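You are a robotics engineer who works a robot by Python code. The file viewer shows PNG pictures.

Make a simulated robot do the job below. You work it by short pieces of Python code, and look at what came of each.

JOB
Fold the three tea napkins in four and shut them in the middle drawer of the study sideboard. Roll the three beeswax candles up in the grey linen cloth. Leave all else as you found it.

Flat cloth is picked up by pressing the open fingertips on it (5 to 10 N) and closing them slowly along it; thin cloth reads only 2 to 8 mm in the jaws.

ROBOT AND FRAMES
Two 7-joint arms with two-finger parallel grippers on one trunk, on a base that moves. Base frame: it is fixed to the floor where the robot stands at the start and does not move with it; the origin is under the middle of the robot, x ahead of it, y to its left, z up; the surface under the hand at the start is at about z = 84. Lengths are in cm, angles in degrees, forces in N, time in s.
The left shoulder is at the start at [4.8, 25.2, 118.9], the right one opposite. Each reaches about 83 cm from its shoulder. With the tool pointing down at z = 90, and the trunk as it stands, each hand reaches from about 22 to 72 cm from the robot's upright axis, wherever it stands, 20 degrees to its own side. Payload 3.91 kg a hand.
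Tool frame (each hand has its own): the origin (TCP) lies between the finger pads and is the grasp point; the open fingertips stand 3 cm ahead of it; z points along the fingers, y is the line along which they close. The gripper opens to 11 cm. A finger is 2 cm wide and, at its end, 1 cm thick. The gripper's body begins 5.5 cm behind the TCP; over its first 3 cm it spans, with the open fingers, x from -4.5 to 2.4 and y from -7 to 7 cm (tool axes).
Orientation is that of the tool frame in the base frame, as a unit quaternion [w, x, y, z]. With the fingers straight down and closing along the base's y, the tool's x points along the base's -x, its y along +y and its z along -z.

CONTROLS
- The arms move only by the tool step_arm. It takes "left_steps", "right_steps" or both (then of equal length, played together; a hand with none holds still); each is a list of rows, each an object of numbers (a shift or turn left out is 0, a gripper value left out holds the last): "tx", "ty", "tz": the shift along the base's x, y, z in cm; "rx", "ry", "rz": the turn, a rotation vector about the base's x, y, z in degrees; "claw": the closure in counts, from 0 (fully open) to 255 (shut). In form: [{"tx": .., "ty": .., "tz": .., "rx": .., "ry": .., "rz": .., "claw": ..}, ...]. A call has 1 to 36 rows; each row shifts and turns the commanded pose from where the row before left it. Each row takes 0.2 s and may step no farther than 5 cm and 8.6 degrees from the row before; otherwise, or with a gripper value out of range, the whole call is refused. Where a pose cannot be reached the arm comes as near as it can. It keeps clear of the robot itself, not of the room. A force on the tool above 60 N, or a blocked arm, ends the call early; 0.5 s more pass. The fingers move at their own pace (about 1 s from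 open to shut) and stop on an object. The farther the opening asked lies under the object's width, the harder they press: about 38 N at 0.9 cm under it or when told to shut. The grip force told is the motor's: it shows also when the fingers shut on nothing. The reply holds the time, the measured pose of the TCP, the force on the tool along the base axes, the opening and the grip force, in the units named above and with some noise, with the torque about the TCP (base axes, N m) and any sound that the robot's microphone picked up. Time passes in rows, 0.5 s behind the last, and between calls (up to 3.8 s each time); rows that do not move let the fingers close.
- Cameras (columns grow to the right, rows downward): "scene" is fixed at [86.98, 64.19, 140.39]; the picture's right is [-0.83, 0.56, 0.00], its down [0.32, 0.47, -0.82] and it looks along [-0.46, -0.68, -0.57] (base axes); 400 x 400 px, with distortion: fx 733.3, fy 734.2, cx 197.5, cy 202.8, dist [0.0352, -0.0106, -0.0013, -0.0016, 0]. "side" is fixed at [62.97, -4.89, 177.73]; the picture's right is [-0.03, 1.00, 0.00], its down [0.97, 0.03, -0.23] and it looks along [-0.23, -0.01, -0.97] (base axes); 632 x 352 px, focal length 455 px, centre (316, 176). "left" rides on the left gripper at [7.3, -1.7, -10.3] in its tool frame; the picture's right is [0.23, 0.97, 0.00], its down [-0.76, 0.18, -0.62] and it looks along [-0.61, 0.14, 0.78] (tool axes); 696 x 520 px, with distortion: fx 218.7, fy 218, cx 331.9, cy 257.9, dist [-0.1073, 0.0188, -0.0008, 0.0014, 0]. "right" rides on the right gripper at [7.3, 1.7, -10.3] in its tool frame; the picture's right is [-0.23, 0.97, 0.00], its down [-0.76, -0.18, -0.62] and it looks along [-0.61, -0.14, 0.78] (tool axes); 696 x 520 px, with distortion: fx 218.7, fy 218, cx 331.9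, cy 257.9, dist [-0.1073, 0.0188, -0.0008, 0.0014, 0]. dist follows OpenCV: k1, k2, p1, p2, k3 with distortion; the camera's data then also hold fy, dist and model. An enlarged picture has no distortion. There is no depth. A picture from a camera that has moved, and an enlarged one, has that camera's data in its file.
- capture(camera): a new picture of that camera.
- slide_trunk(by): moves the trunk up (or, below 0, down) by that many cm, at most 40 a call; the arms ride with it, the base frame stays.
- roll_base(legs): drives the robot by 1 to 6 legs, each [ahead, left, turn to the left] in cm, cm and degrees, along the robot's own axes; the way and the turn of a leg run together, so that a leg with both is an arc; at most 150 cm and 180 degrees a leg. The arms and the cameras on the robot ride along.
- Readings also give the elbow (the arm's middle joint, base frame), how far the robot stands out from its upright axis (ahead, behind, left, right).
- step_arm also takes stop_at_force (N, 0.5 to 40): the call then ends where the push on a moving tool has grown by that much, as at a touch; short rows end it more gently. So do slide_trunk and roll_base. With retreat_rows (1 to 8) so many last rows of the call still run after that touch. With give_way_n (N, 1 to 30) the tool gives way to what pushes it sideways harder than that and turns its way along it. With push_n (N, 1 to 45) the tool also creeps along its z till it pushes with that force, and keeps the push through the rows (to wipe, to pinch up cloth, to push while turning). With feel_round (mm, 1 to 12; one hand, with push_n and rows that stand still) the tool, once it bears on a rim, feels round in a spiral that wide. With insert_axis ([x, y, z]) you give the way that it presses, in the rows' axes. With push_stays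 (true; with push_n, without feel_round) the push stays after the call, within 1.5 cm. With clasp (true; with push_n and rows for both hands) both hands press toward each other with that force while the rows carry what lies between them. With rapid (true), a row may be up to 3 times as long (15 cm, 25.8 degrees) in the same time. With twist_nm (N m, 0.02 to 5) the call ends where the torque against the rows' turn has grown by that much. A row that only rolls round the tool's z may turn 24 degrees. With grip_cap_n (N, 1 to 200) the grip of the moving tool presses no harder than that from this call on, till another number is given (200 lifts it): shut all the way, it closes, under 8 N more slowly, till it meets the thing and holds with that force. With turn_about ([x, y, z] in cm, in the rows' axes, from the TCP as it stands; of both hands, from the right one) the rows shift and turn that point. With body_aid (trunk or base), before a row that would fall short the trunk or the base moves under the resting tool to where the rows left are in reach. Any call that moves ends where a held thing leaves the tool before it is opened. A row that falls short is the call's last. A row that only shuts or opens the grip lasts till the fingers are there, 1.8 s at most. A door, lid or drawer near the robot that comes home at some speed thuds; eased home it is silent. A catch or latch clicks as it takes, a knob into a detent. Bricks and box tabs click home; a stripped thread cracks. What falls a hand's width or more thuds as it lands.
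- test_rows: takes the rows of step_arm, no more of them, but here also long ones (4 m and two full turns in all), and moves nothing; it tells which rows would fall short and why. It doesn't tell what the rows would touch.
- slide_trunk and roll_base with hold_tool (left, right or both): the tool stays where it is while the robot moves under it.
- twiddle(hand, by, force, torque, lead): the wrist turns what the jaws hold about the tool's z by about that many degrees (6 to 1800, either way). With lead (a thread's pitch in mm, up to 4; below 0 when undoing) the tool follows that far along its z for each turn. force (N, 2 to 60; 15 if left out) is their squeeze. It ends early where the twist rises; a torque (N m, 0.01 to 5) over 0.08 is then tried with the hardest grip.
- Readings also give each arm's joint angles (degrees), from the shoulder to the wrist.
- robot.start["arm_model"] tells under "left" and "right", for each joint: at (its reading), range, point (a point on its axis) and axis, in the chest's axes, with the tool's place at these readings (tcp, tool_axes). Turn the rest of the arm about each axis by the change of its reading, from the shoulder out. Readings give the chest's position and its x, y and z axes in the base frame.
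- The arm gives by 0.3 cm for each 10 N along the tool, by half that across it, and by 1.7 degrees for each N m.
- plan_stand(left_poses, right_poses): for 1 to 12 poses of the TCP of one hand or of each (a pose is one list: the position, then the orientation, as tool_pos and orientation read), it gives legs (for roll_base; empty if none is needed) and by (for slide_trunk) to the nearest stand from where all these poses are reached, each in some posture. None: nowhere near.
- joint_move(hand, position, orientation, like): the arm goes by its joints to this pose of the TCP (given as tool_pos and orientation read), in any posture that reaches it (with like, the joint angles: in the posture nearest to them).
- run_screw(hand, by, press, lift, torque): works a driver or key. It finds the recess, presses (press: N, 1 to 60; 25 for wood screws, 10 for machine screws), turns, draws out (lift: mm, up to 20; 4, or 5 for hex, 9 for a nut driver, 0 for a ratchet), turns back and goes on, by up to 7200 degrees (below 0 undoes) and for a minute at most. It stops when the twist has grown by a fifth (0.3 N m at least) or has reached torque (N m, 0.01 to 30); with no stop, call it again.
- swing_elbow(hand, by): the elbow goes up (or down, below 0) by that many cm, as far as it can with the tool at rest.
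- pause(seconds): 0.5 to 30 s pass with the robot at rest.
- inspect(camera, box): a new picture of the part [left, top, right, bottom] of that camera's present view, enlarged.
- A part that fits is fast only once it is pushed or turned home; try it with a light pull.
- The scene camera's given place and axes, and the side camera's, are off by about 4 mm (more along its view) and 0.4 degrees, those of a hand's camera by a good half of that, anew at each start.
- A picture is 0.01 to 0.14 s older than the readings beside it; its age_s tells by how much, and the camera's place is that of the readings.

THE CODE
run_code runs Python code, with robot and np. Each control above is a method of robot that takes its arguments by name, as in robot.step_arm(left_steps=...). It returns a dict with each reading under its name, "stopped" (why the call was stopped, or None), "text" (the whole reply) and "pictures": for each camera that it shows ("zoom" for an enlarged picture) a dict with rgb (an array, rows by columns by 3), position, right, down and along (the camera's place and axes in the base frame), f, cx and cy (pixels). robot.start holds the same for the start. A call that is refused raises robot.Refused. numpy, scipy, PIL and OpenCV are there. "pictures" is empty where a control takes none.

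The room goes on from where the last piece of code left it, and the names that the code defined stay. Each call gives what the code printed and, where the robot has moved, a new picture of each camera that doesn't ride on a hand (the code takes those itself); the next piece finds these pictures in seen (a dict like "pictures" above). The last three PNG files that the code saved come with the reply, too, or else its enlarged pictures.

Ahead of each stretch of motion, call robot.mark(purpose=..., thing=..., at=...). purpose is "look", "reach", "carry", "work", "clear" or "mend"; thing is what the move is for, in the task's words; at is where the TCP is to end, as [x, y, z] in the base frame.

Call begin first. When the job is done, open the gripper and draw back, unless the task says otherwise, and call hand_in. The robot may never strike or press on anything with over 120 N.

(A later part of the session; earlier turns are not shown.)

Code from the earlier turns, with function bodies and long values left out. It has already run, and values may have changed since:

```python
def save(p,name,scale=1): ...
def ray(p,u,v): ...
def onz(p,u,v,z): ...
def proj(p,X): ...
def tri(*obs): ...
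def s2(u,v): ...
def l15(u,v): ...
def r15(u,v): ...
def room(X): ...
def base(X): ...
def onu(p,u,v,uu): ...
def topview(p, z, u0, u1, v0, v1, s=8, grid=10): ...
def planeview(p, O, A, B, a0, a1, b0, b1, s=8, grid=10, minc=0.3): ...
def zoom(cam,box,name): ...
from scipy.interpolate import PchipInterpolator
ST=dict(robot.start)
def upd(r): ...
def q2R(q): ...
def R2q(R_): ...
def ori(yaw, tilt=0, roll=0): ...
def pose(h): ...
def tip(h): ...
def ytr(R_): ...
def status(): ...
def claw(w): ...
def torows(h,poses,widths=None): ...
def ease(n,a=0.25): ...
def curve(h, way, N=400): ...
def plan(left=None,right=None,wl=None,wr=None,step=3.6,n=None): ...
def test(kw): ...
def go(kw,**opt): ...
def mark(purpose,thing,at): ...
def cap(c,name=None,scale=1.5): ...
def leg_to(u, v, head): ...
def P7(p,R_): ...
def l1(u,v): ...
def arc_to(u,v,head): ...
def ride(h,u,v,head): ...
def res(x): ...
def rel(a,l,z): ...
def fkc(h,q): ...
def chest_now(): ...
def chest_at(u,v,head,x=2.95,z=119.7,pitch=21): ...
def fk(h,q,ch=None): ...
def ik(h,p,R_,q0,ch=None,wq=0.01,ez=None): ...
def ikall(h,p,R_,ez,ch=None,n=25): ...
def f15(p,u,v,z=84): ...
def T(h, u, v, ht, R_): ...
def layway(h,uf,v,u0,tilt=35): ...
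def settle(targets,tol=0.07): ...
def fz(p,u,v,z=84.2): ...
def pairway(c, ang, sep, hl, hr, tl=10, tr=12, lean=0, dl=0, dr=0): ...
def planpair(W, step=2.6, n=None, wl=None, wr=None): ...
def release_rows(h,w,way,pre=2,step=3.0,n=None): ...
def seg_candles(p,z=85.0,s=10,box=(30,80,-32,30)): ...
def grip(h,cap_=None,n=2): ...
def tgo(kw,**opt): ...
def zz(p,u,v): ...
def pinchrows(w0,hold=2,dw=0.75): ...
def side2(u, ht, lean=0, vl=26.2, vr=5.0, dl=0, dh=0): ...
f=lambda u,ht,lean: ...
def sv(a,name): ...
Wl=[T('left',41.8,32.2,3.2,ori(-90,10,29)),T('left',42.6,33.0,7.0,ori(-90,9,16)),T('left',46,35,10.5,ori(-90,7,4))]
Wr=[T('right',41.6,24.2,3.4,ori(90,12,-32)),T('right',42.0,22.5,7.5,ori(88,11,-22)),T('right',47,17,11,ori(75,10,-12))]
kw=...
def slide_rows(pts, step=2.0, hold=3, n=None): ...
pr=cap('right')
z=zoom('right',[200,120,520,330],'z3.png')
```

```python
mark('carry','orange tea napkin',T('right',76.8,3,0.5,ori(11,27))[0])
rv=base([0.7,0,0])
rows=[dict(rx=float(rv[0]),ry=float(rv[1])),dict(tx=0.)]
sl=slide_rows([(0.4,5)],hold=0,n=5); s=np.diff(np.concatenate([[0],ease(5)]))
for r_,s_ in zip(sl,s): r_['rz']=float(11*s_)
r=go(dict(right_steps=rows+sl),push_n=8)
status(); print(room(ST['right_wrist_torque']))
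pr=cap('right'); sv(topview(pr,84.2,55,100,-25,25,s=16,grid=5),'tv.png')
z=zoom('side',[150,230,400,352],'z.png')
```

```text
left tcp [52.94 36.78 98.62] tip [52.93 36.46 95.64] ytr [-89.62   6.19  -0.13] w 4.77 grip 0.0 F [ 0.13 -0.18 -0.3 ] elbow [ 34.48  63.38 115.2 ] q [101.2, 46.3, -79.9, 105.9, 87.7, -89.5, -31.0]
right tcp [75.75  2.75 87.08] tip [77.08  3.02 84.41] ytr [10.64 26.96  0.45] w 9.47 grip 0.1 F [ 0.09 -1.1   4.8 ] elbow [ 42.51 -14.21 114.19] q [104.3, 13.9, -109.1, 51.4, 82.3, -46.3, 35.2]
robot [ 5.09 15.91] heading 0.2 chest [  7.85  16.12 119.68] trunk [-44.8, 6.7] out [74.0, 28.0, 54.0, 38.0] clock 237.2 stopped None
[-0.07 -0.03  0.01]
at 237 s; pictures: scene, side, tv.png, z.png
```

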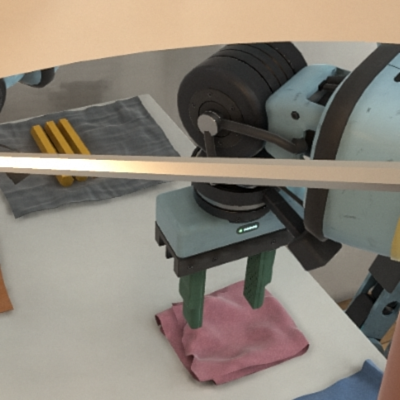

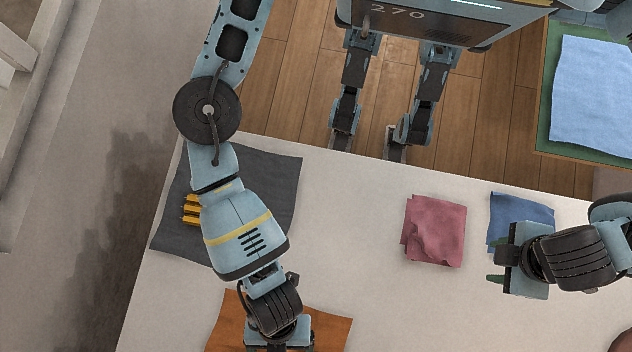

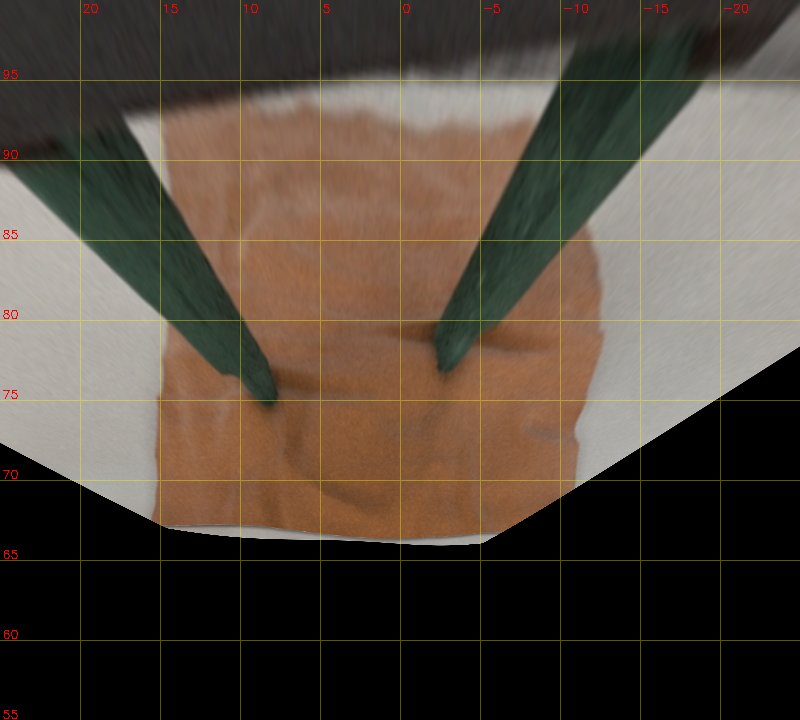

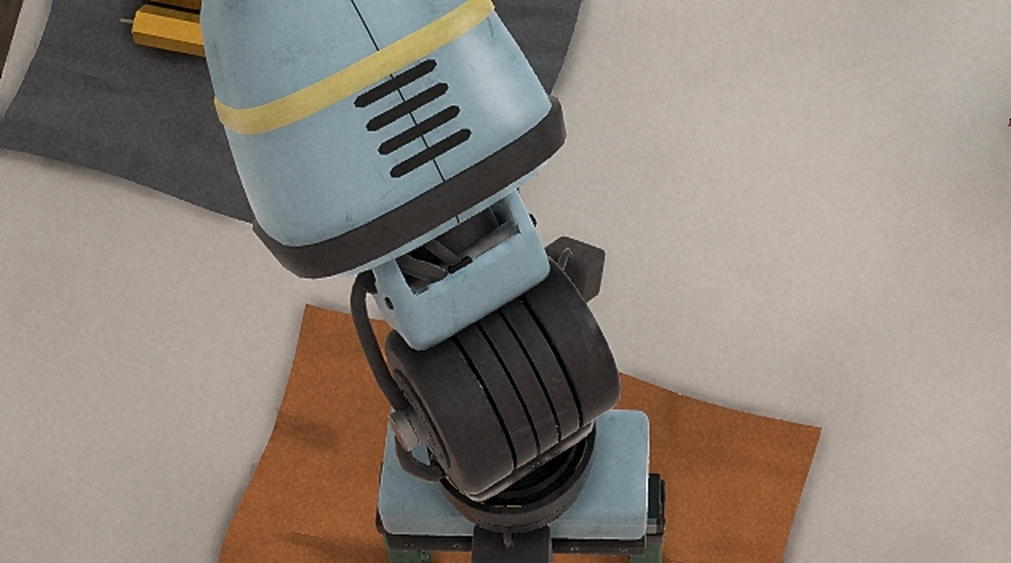

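```python
mark('carry','orange tea napkin',T('right',66,13.9,0.5,ori(11,27))[0])
rows=slide_rows([(-0.3,6.5),(-1.8,10.2),(-5.5,10.9),(-11,10.9)],hold=1,step=2.0)
print(len(rows)); test(dict(right_steps=rows))
r=go(dict(right_steps=rows),push_n=7)
status(); print(room(ST['right_wrist_torque']))
pr=cap('right'); pl=cap('left','l.png'); sv(np.hstack([topview(pl,84.2,48,88,-8,32,s=14,grid=5),topview(pr,84.2,48,88,-8,32,s=14,grid=5)]),'tv.png')
z=zoom('side',[240,220,460,352],'z.png')
```

```text
14
every row is in reach
left tcp [52.87 36.86 98.58] tip [52.87 36.54 95.6 ] ytr [-89.62   6.19  -0.13] w 4.77 grip 0.0 F [ 0.   0.  -0.4] elbow [ 34.46  63.47 115.21] q [101.2, 46.4, -79.9, 105.8, 87.7, -89.5, -31.1]
right tcp [65.63 14.01 87.04] tip [67.04 14.31 84.41] ytr [10.7  28.6   0.66] w 9.47 grip 0.0 F [ 5.49 -0.04 26.2 ] elbow [ 42.79 -12.84 115.3 ] q [106.5, 11.4, -111.0, 77.1, 61.7, -53.9, 70.0]
robot [ 5.09 15.91] heading 0.2 chest [  7.74  16.1  119.71] trunk [-44.8, 6.7] out [64.0, 28.0, 54.0, 37.0] clock 240.4 stopped None
[-0.1  -0.31  0.02]
at 240 s; pictures: scene, side, l.png, tv.png, z.png
```

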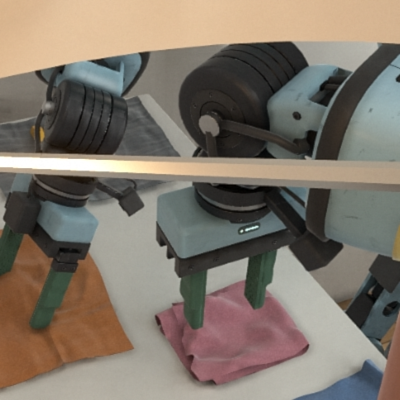

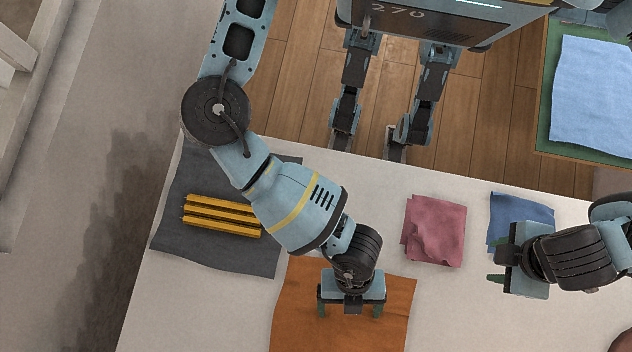

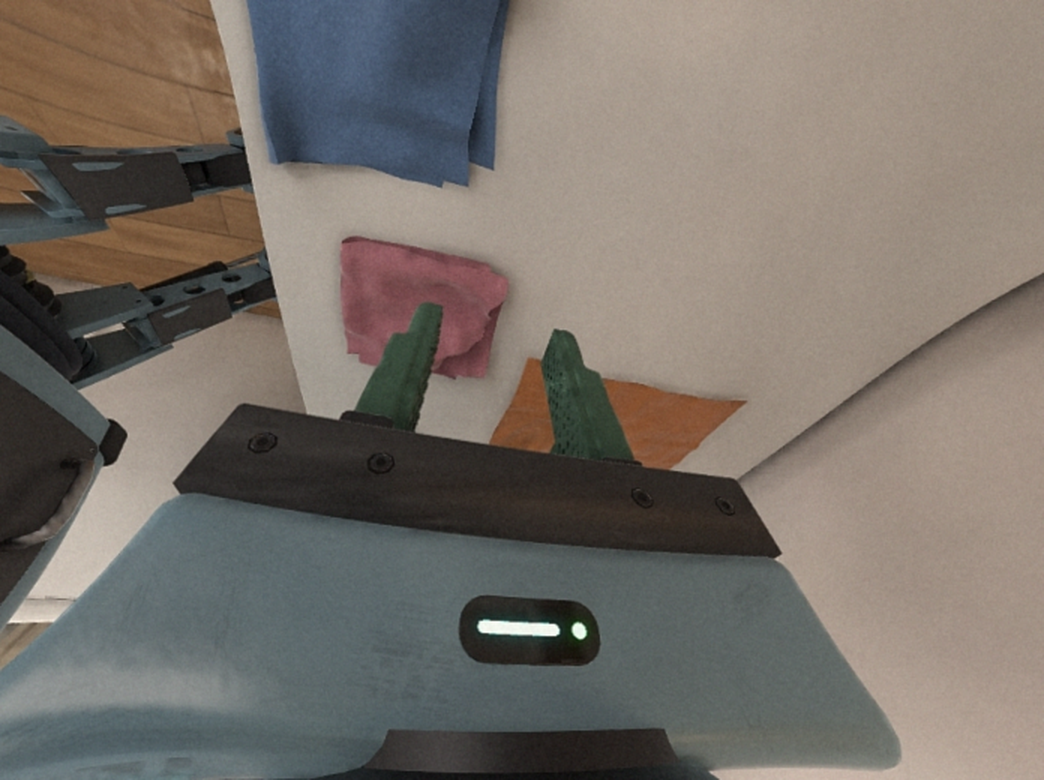

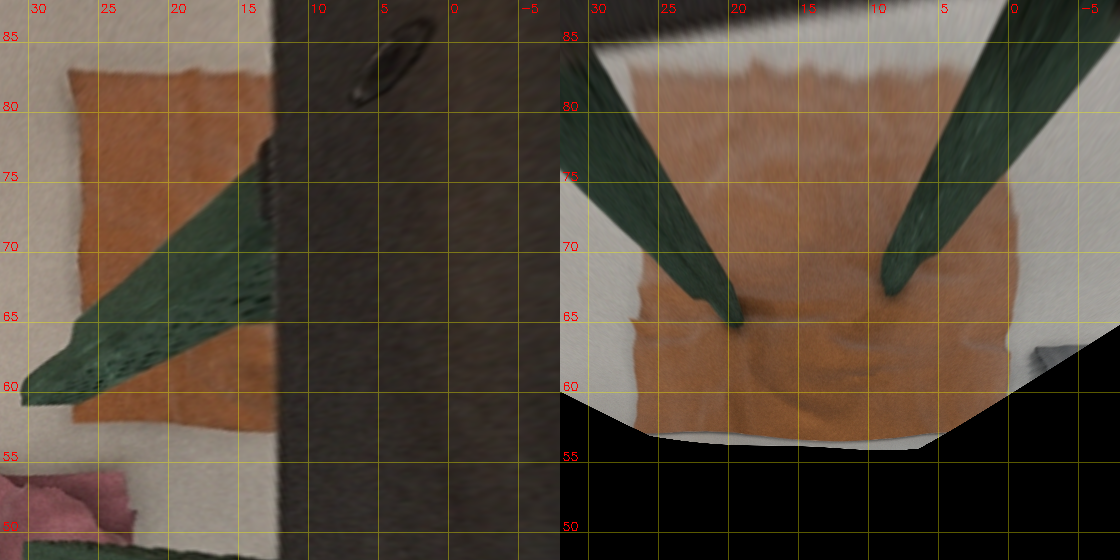

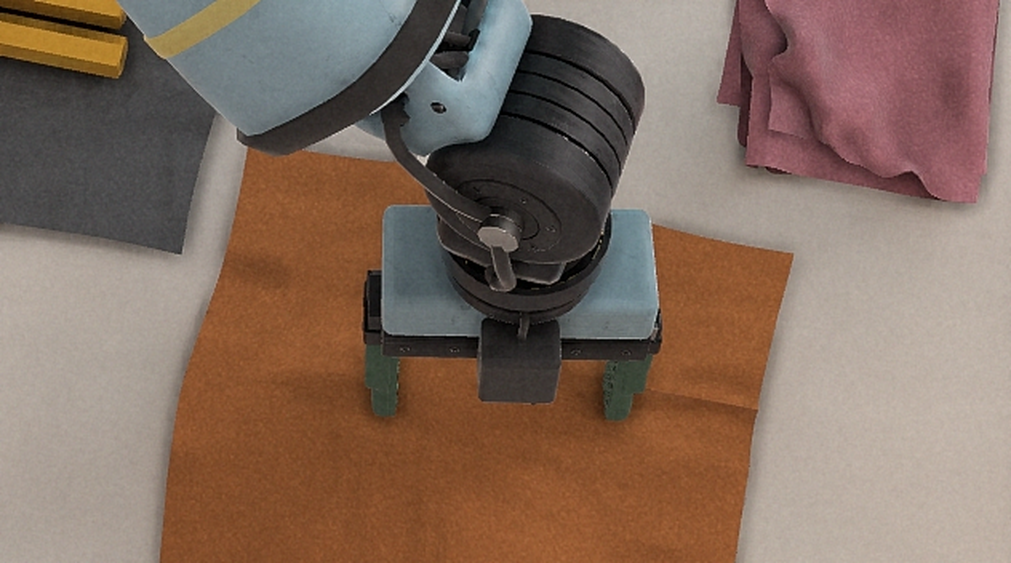

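```python
mark('carry','orange tea napkin',T('right',64.5,14.2,0.5,ori(11,27))[0])
def rr(du,dv,dz): 
    b_=base([du,dv,dz]); return dict(tx=float(b_[0]),ty=float(b_[1]),tz=float(b_[2]))
r=go(dict(right_steps=[rr(-0.4,0,0.3),rr(-0.8,0,0.15),rr(-0.6,0,0.05),rr(0,0,0.8),rr(-0.2,-0.5,1.8)]))
mark('reach','orange tea napkin',T('right',67.3,2.3,0,ori(90,0))[0])
kw=plan(left=[T('left',61,29.5,9,ori(-90,7,0)),T('left',67.5,24.0,4.0,ori(-90,7,0))],right=[T('right',65.3,8.5,6,ori(50,13,-3)),T('right',67.2,2.3,4.0,ori(90,1))],wl=4.6,wr=4.6,step=3.4)
print(len(kw['right_steps']))
tgo(kw); status()
pr=cap('right','r.png'); pl=cap('left','l.png'); sv(np.hstack([topview(pl,84.0,48,88,-8,32,s=14,grid=5),topview(pr,84.2,48,88,-8,32,s=14,grid=5)]),'tv.png')
```

```text
18
left tcp [67.45 24.35 90.61] tip [67.44 23.99 87.63] ytr [-90.36   7.    -0.01] w 4.77 grip 0.0 F [-0.13 -0.43 -0.1 ] elbow [ 42.26  44.14 112.  ] q [98.0, 9.9, -81.6, 50.7, 81.7, -82.2, -50.7]
right tcp [67.14  2.3  90.95] tip [67.13  2.35 87.95] ytr [89.9   0.97  0.09] w 4.62 grip 0.0 F [ 0.31 -0.05  0.1 ] elbow [ 42.5  -15.32 116.92] q [108.5, 15.9, -104.2, 57.0, 97.1, -75.7, -49.3]
robot [ 5.09 15.91] heading 0.2 chest [  7.86  16.11 119.73] trunk [-44.8, 6.7] out [68.0, 28.0, 35.0, 39.0] clock 246.7 stopped None
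at 247 s; pictures: scene, side, r.png, l.png, tv.png
```

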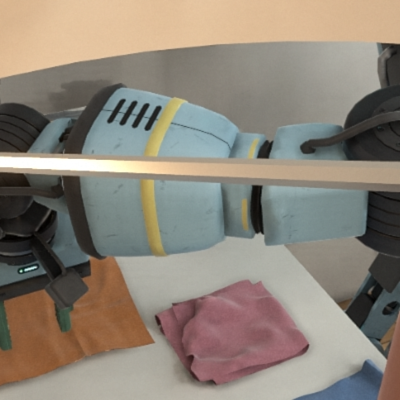

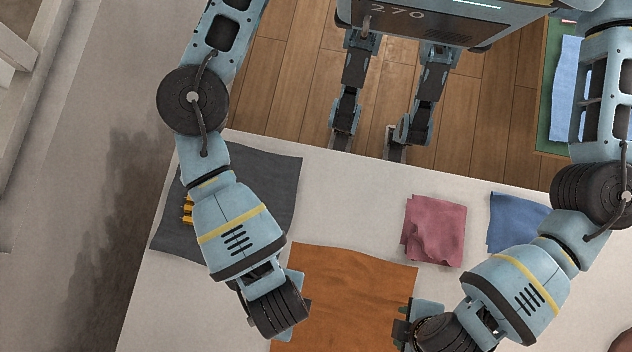

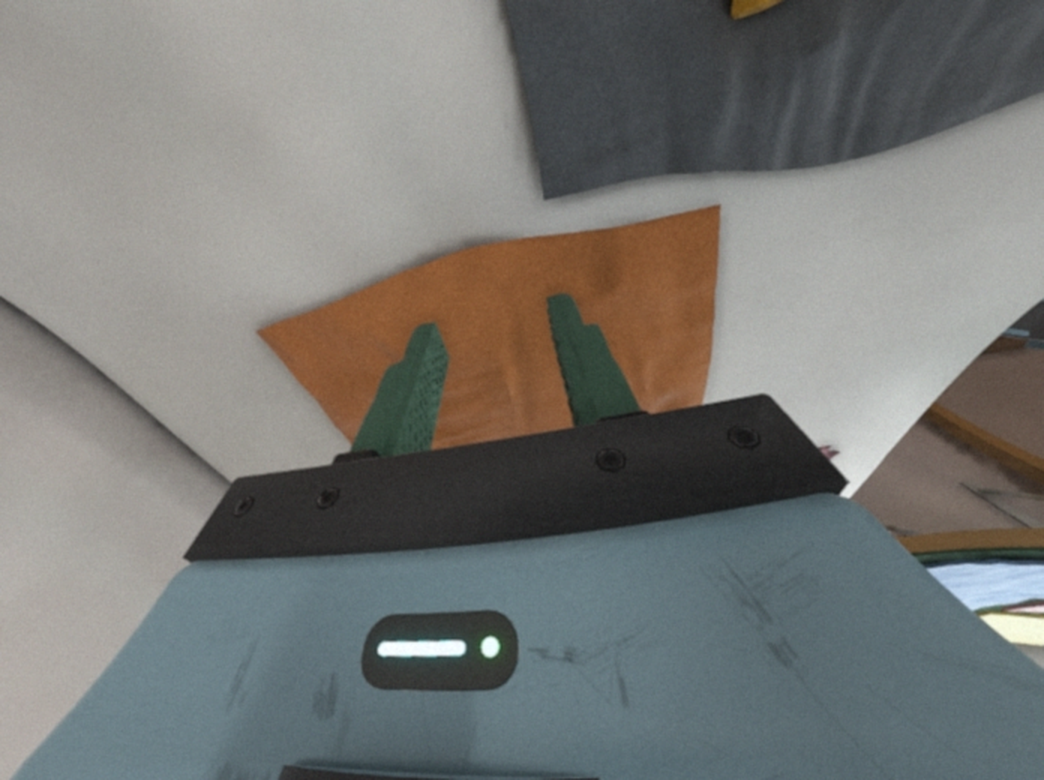

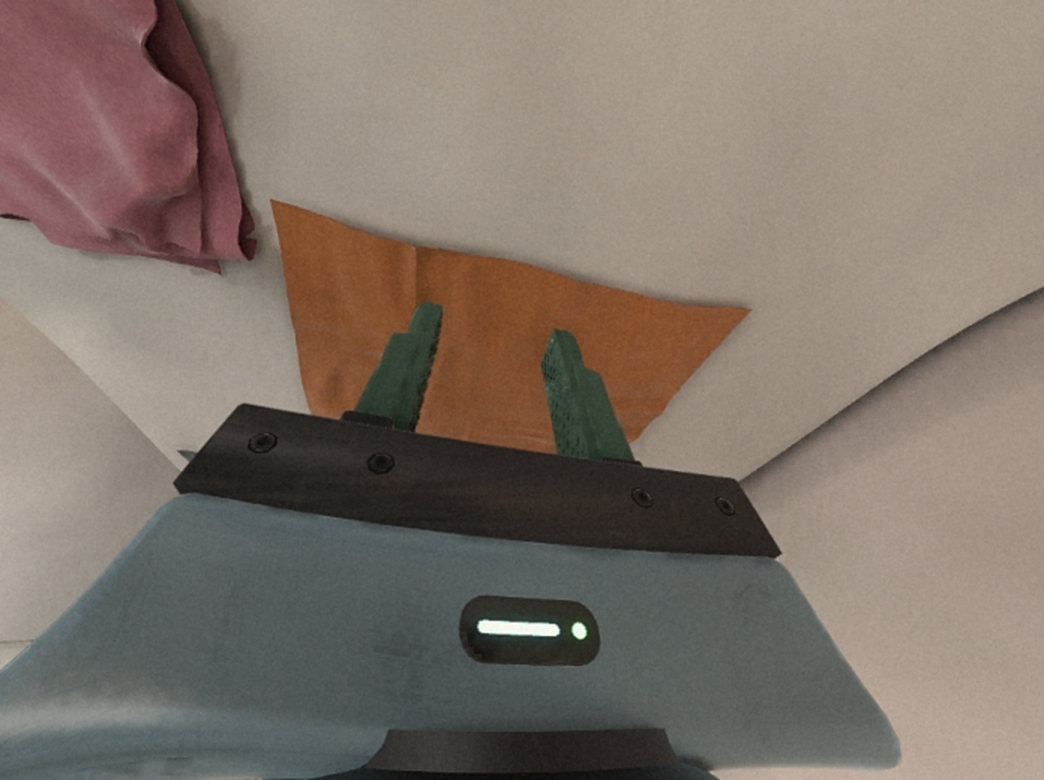

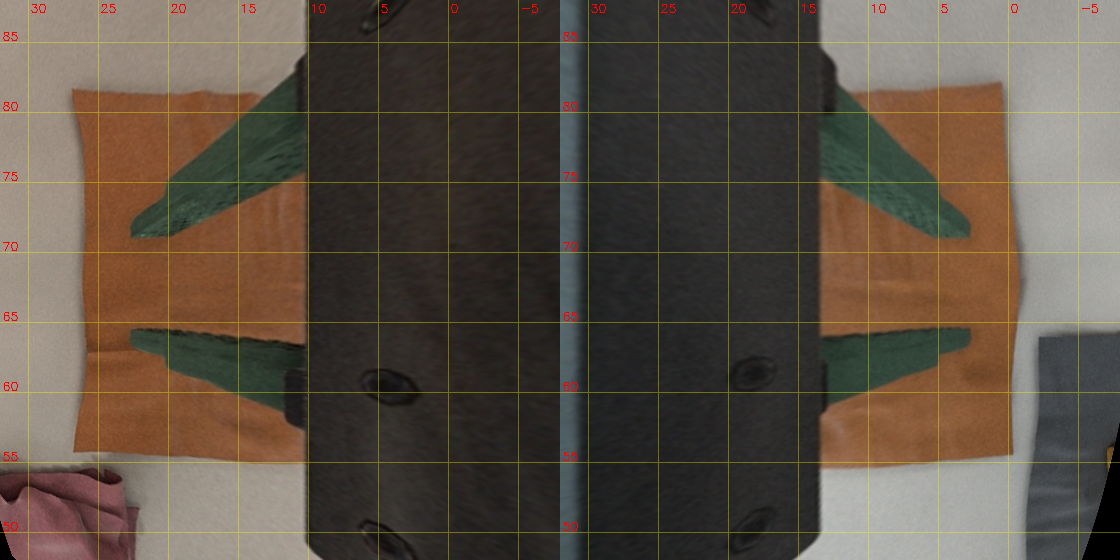

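```python
mark('reach','orange tea napkin',T('right',68.8,1.9,0,ori(90,0))[0])
kw=planpair([(T('left',68.6,23.4,0.8,ori(-90,5,0)),T('right',68.8,1.9,0.8,ori(90,0)))],n=3)
tgo(kw)
r=go(dict(left_steps=pinchrows(4.7,hold=3),right_steps=pinchrows(4.7,hold=3)),push_n=8)
status()
p=cap('left','l.png');p=cap('right','r.png')
```

```text
left tcp [68.62 23.49 86.86] tip [68.63 23.25 83.87] ytr [-90.04   4.7    0.25] w 0.18 grip 31.1 F [0.39 0.07 8.  ] elbow [ 41.98  39.81 110.7 ] q [95.8, 2.4, -82.4, 37.0, 79.2, -79.3, -56.2]
right tcp [68.76  1.85 86.96] tip [68.77  1.85 83.96] ytr [90.06  0.01 -0.16] w 0.18 grip 23.6 F [ 0.05 -0.3   8.5 ] elbow [ 42.72 -12.34 114.3 ] q [104.2, 10.8, -105.7, 45.1, 97.3, -73.2, -55.8]
robot [ 5.09 15.91] heading 0.2 chest [  7.73  16.1  119.7 ] trunk [-44.8, 6.7] out [70.0, 28.0, 31.0, 36.0] clock 256.5 stopped None
at 257 s; pictures: scene, side, l.png, r.png
```

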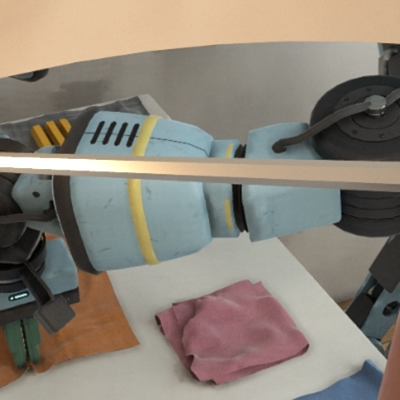

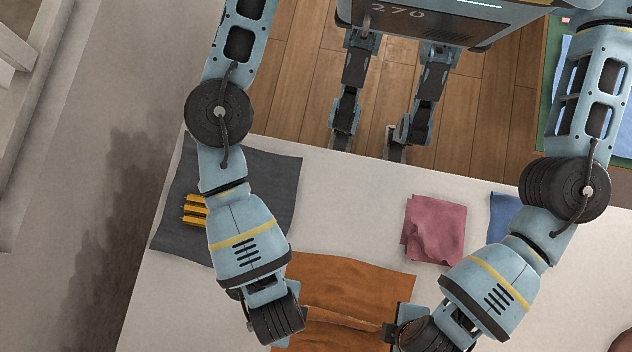

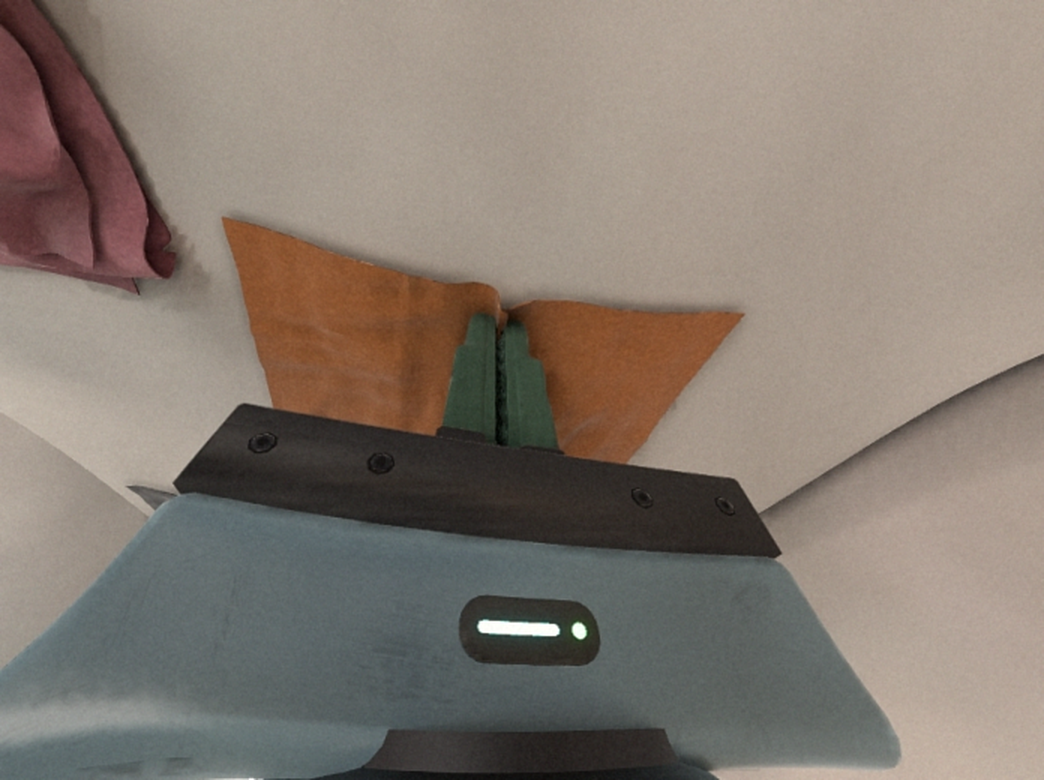

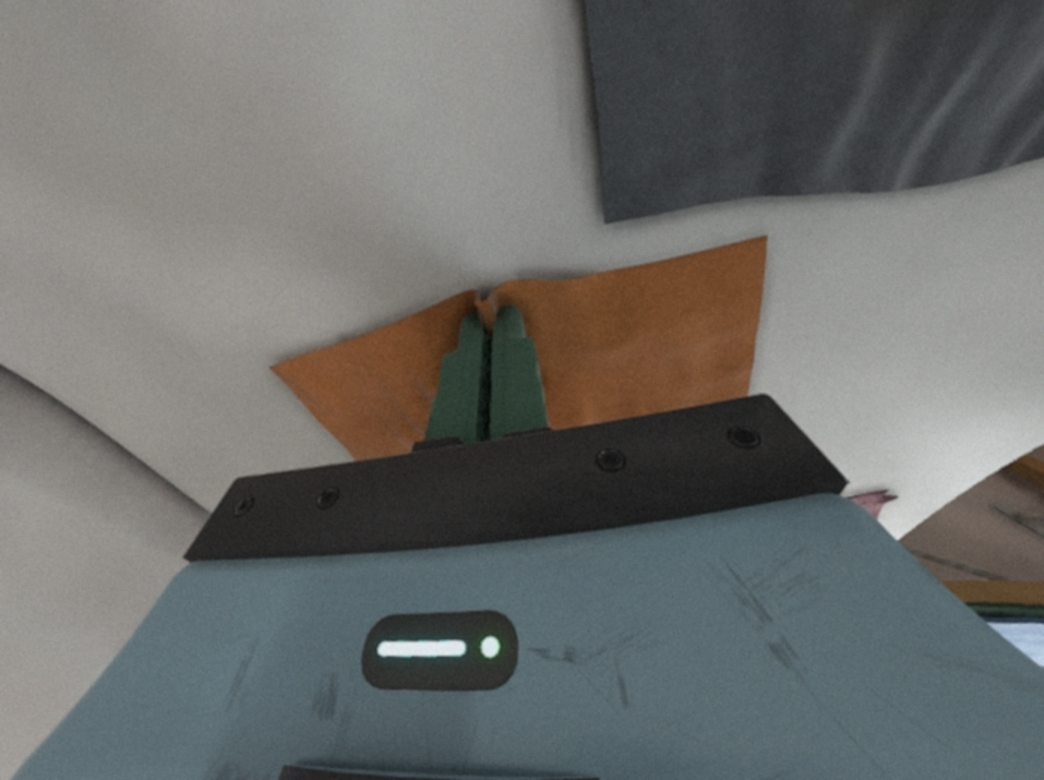

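```python
def sideo(u,ht,lean=0,vl=23.2,vr=1.9,tl=5,du=0.0):
    return (T('left',u+du,vl,ht,ori(-90,tl,lean)),T('right',u,vr,ht,ori(90,0,-lean)))
mark('work','orange tea napkin',[71.5,12.5,84+17.5])
kw=planpair([sideo(68.7,6,1),sideo(69.3,11.5,4),sideo(72,14.3,11)],step=2.4)
print(len(kw['left_steps']))
tgo(kw); status()
p=cap('left','l.png');p=cap('right','r.png'); z=zoom('scene',[0,150,220,400],'z.png')
```

```text
8
left tcp [ 71.37  23.58 100.45] tip [71.92 23.3  97.51] ytr [-89.92   5.45  10.58] w 0.18 grip 31.3 F [-0.07  0.39 -0.6 ] elbow [ 42.98  43.45 117.11] q [106.9, 8.6, -80.3, 50.9, 78.1, -83.0, -48.0]
right tcp [ 71.43   1.85 100.83] tip [72.    1.87 97.88] ytr [ 90.21   0.29 -10.89] w 0.18 grip 23.1 F [ 0.16  0.23 -0.3 ] elbow [ 42.46 -15.54 122.13] q [117.8, 16.4, -103.4, 57.4, 94.9, -75.4, -49.2]
robot [ 5.09 15.91] heading 0.2 chest [  7.87  16.1  119.66] trunk [-44.8, 6.7] out [71.0, 28.0, 35.0, 39.0] clock 258.6 stopped None
at 260 s; pictures: scene, side, l.png, r.png, z.png
```

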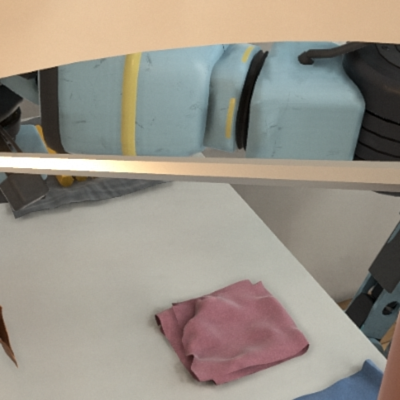

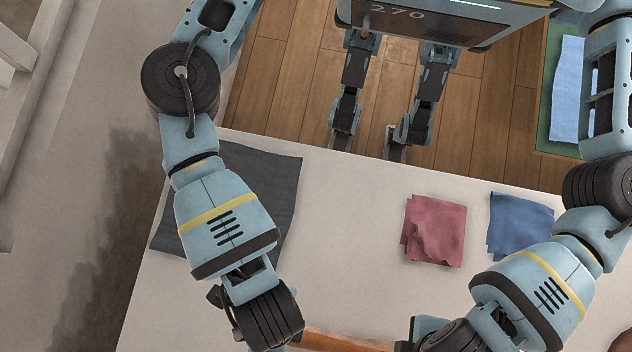

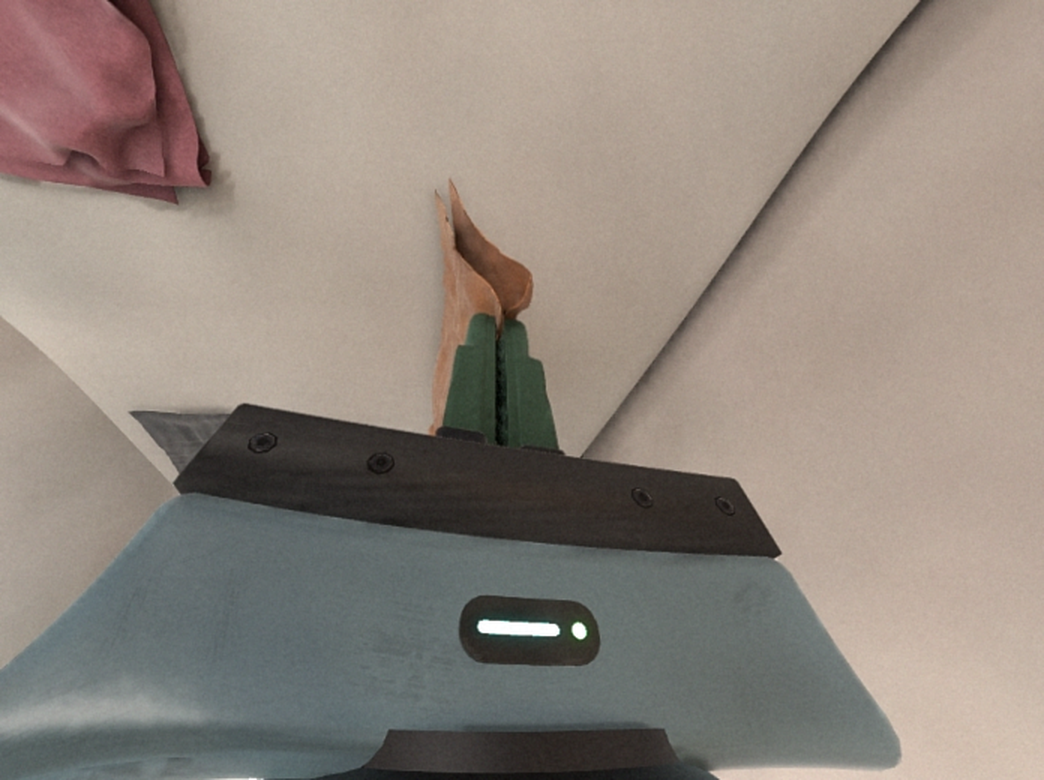

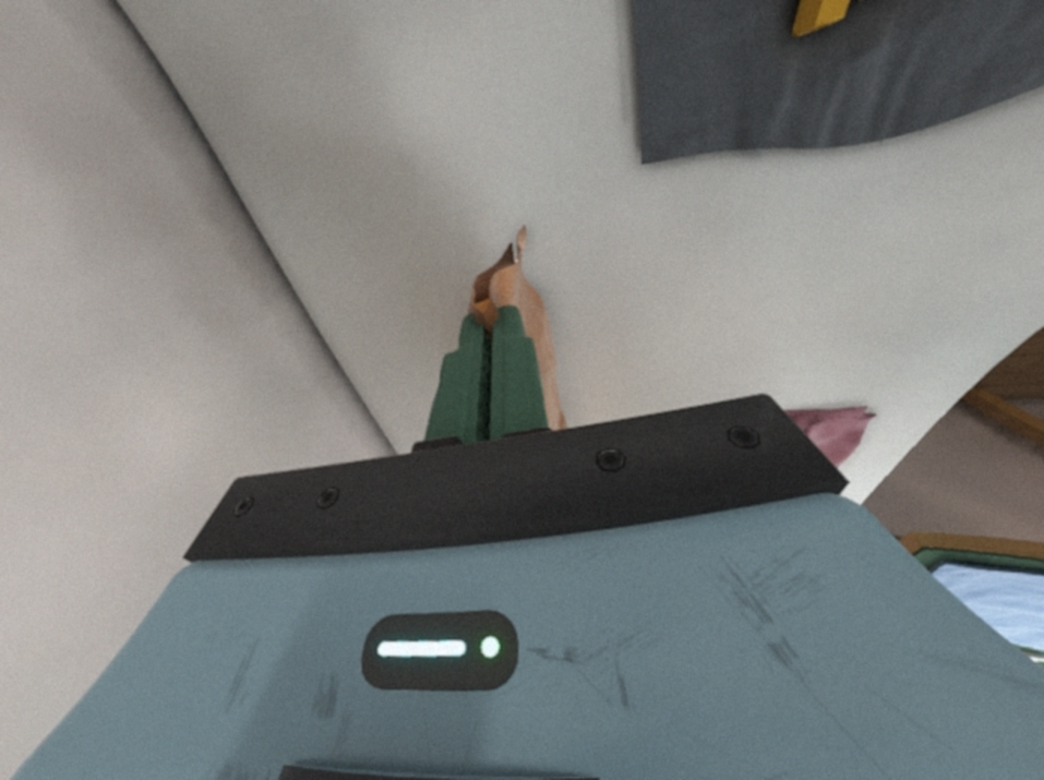

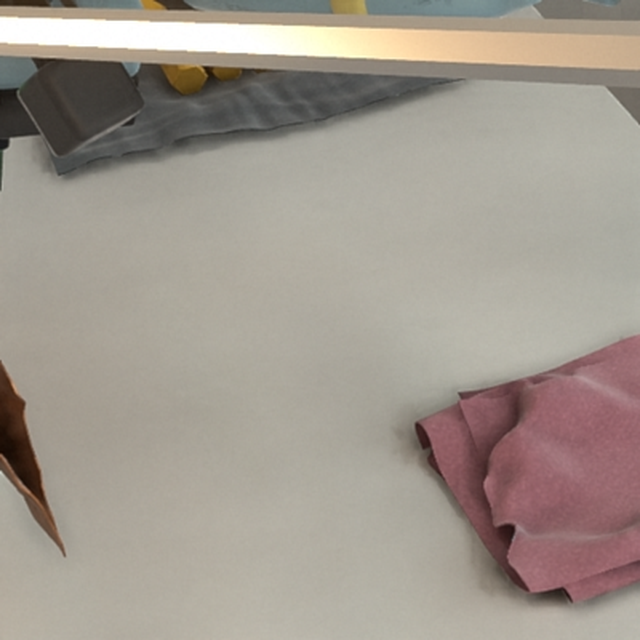

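```python
mark('work','orange tea napkin',[56.3,12.5,84+3.8])
kw=planpair([sideo(71.3,12.4,12),sideo(68.2,10.7,14),sideo(64.8,8.4,19),sideo(61.8,5.7,25),sideo(59.5,3.1,31),sideo(57.9,1.4,36)],step=1.9)
print(len(kw['left_steps']))
tgo(kw); status()
p=cap('left','l.png');p=cap('right','r.png'); z=zoom('side',[240,220,460,352],'z.png')
```

```text
14
left tcp [56.17 23.38 87.46] tip [57.94 23.17 85.05] ytr [-90.05   5.01  36.13] w 0.18 grip 31.2 F [-0.38 -0.17  0.  ] elbow [ 38.3   54.43 107.7 ] q [90.0, 28.1, -94.3, 108.8, 31.3, -75.8, 1.1]
right tcp [56.15  1.98 87.91] tip [57.9   1.97 85.47] ytr [ 89.73  -0.01 -35.64] w 0.18 grip 23.2 F [ 0.12 -0.08 -0.1 ] elbow [ 39.32 -24.82 117.41] q [110.8, 32.8, -118.6, 113.6, 37.9, -65.8, 11.5]
robot [ 5.09 15.91] heading 0.2 chest [  7.9   16.1  119.65] trunk [-44.8, 6.7] out [54.0, 28.0, 44.0, 48.0] clock 263.0 stopped None
at 263 s; pictures: scene, side, l.png, r.png, z.png
```

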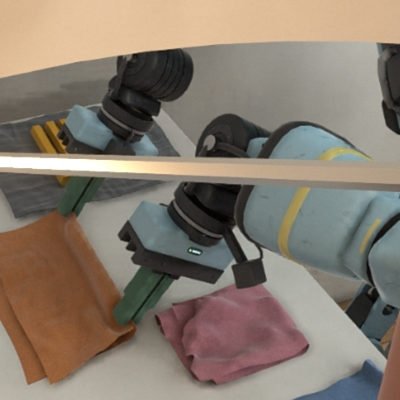

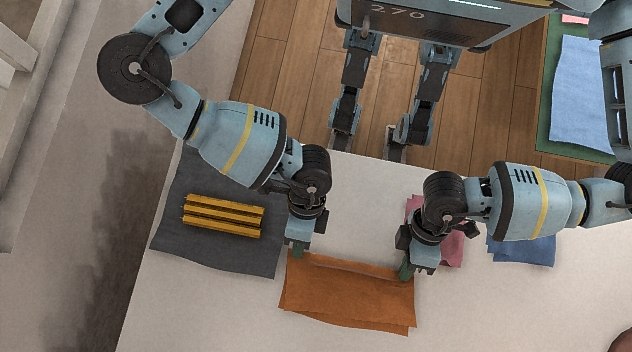

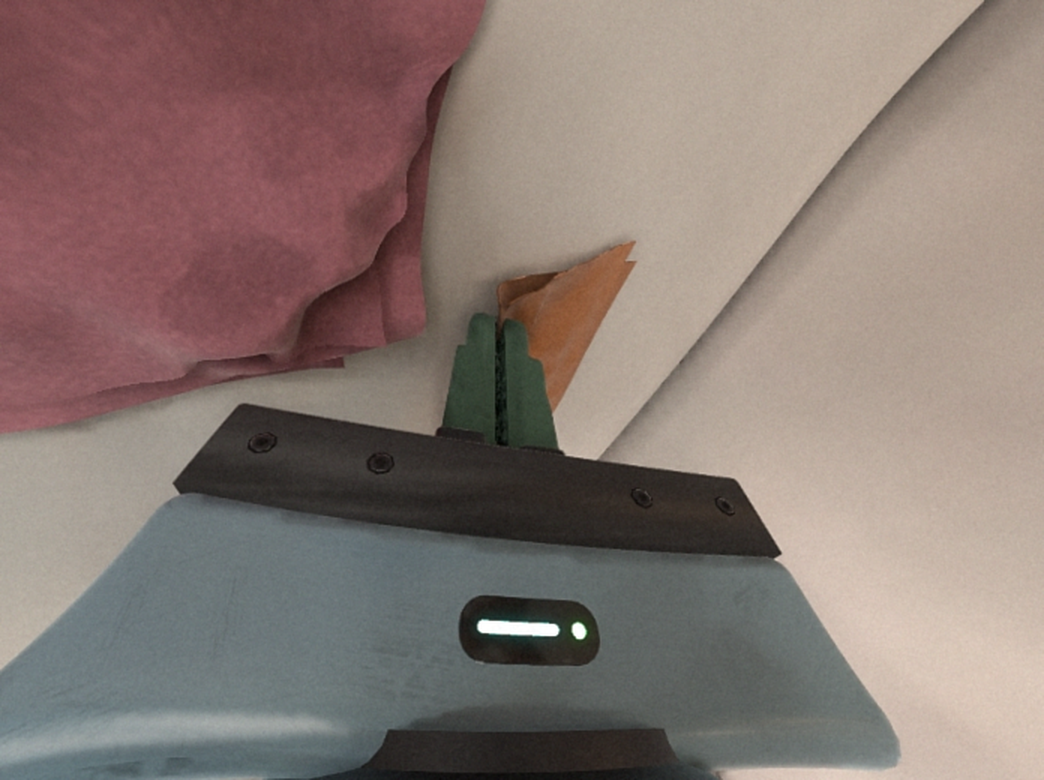

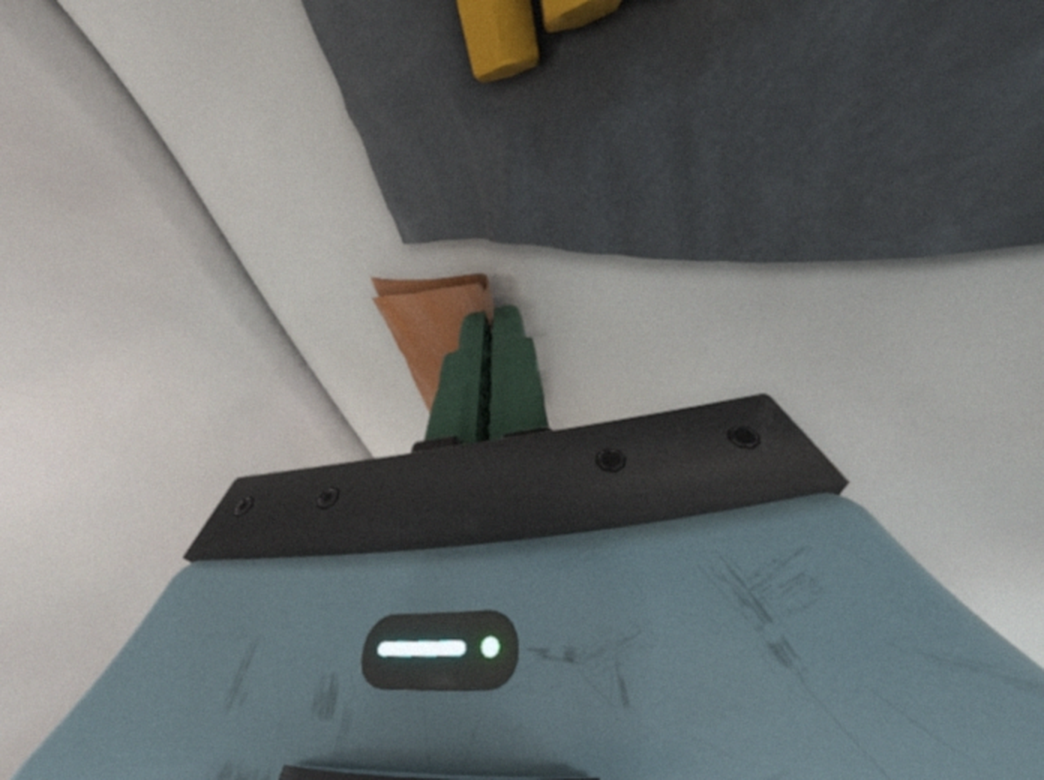

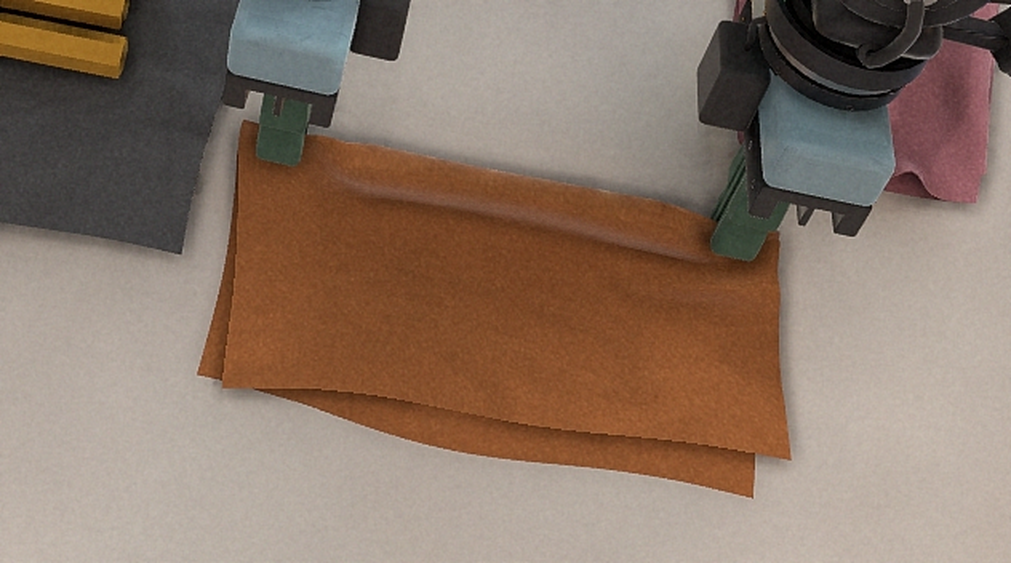

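```python
mark('reach','orange tea napkin',T('right',66.0,12.6,0,ori(180,0))[0])
W=[sideo(56.4,3.5,34),pairway((57.5,12.6),-78,19.5,7,7,tl=7,tr=2,lean=19),pairway((60.8,12.6),-42,14,7.2,7.2,tl=12,tr=1,lean=6),pairway((62.0,12.6),0,8.4,3.5,3.5,tl=17,tr=0)]
kw=planpair(W,step=3.0); n=len(kw['left_steps']); print(n)
for k in kw:
    for i,r_ in enumerate(kw[k]): r_['claw']=claw(2.2 if i<6 else 4.8)
kw={k:[dict(claw=claw(2.2)),dict(claw=claw(2.2))]+v for k,v in kw.items()}
tgo(kw); status()
pr=cap('right','r.png'); pl=cap('left','l.png'); sv(np.hstack([topview(pl,84.0,48,78,-6,32,s=15,grid=5),topview(pr,84.3,48,78,-6,32,s=15,grid=5)]),'tv.png')
```

```text
20
left tcp [56.92 12.57 90.02] tip [57.78 12.57 87.15] ytr [-0.06 16.72  0.09] w 4.81 grip 0.0 F [-0.2  -0.03  0.3 ] elbow [ 40.13  41.11 105.19] q [85.2, 4.4, -75.4, 83.2, 46.8, -93.2, 71.6]
right tcp [66.23 12.55 90.57] tip [66.22 12.58 87.57] ytr [-179.83    0.05   -0.57] w 4.81 grip 0.1 F [ 0.31 -0.05  0.  ] elbow [ 43.08  -6.88 116.31] q [107.7, 1.3, -105.4, 47.0, 98.9, -76.1, -135.0]
robot [ 5.09 15.91] heading 0.2 chest [  7.88  16.09 119.7 ] trunk [-44.8, 6.7] out [72.0, 28.0, 32.0, 31.0] clock 268.1 stopped None
at 268 s; pictures: scene, side, r.png, l.png, tv.png
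```

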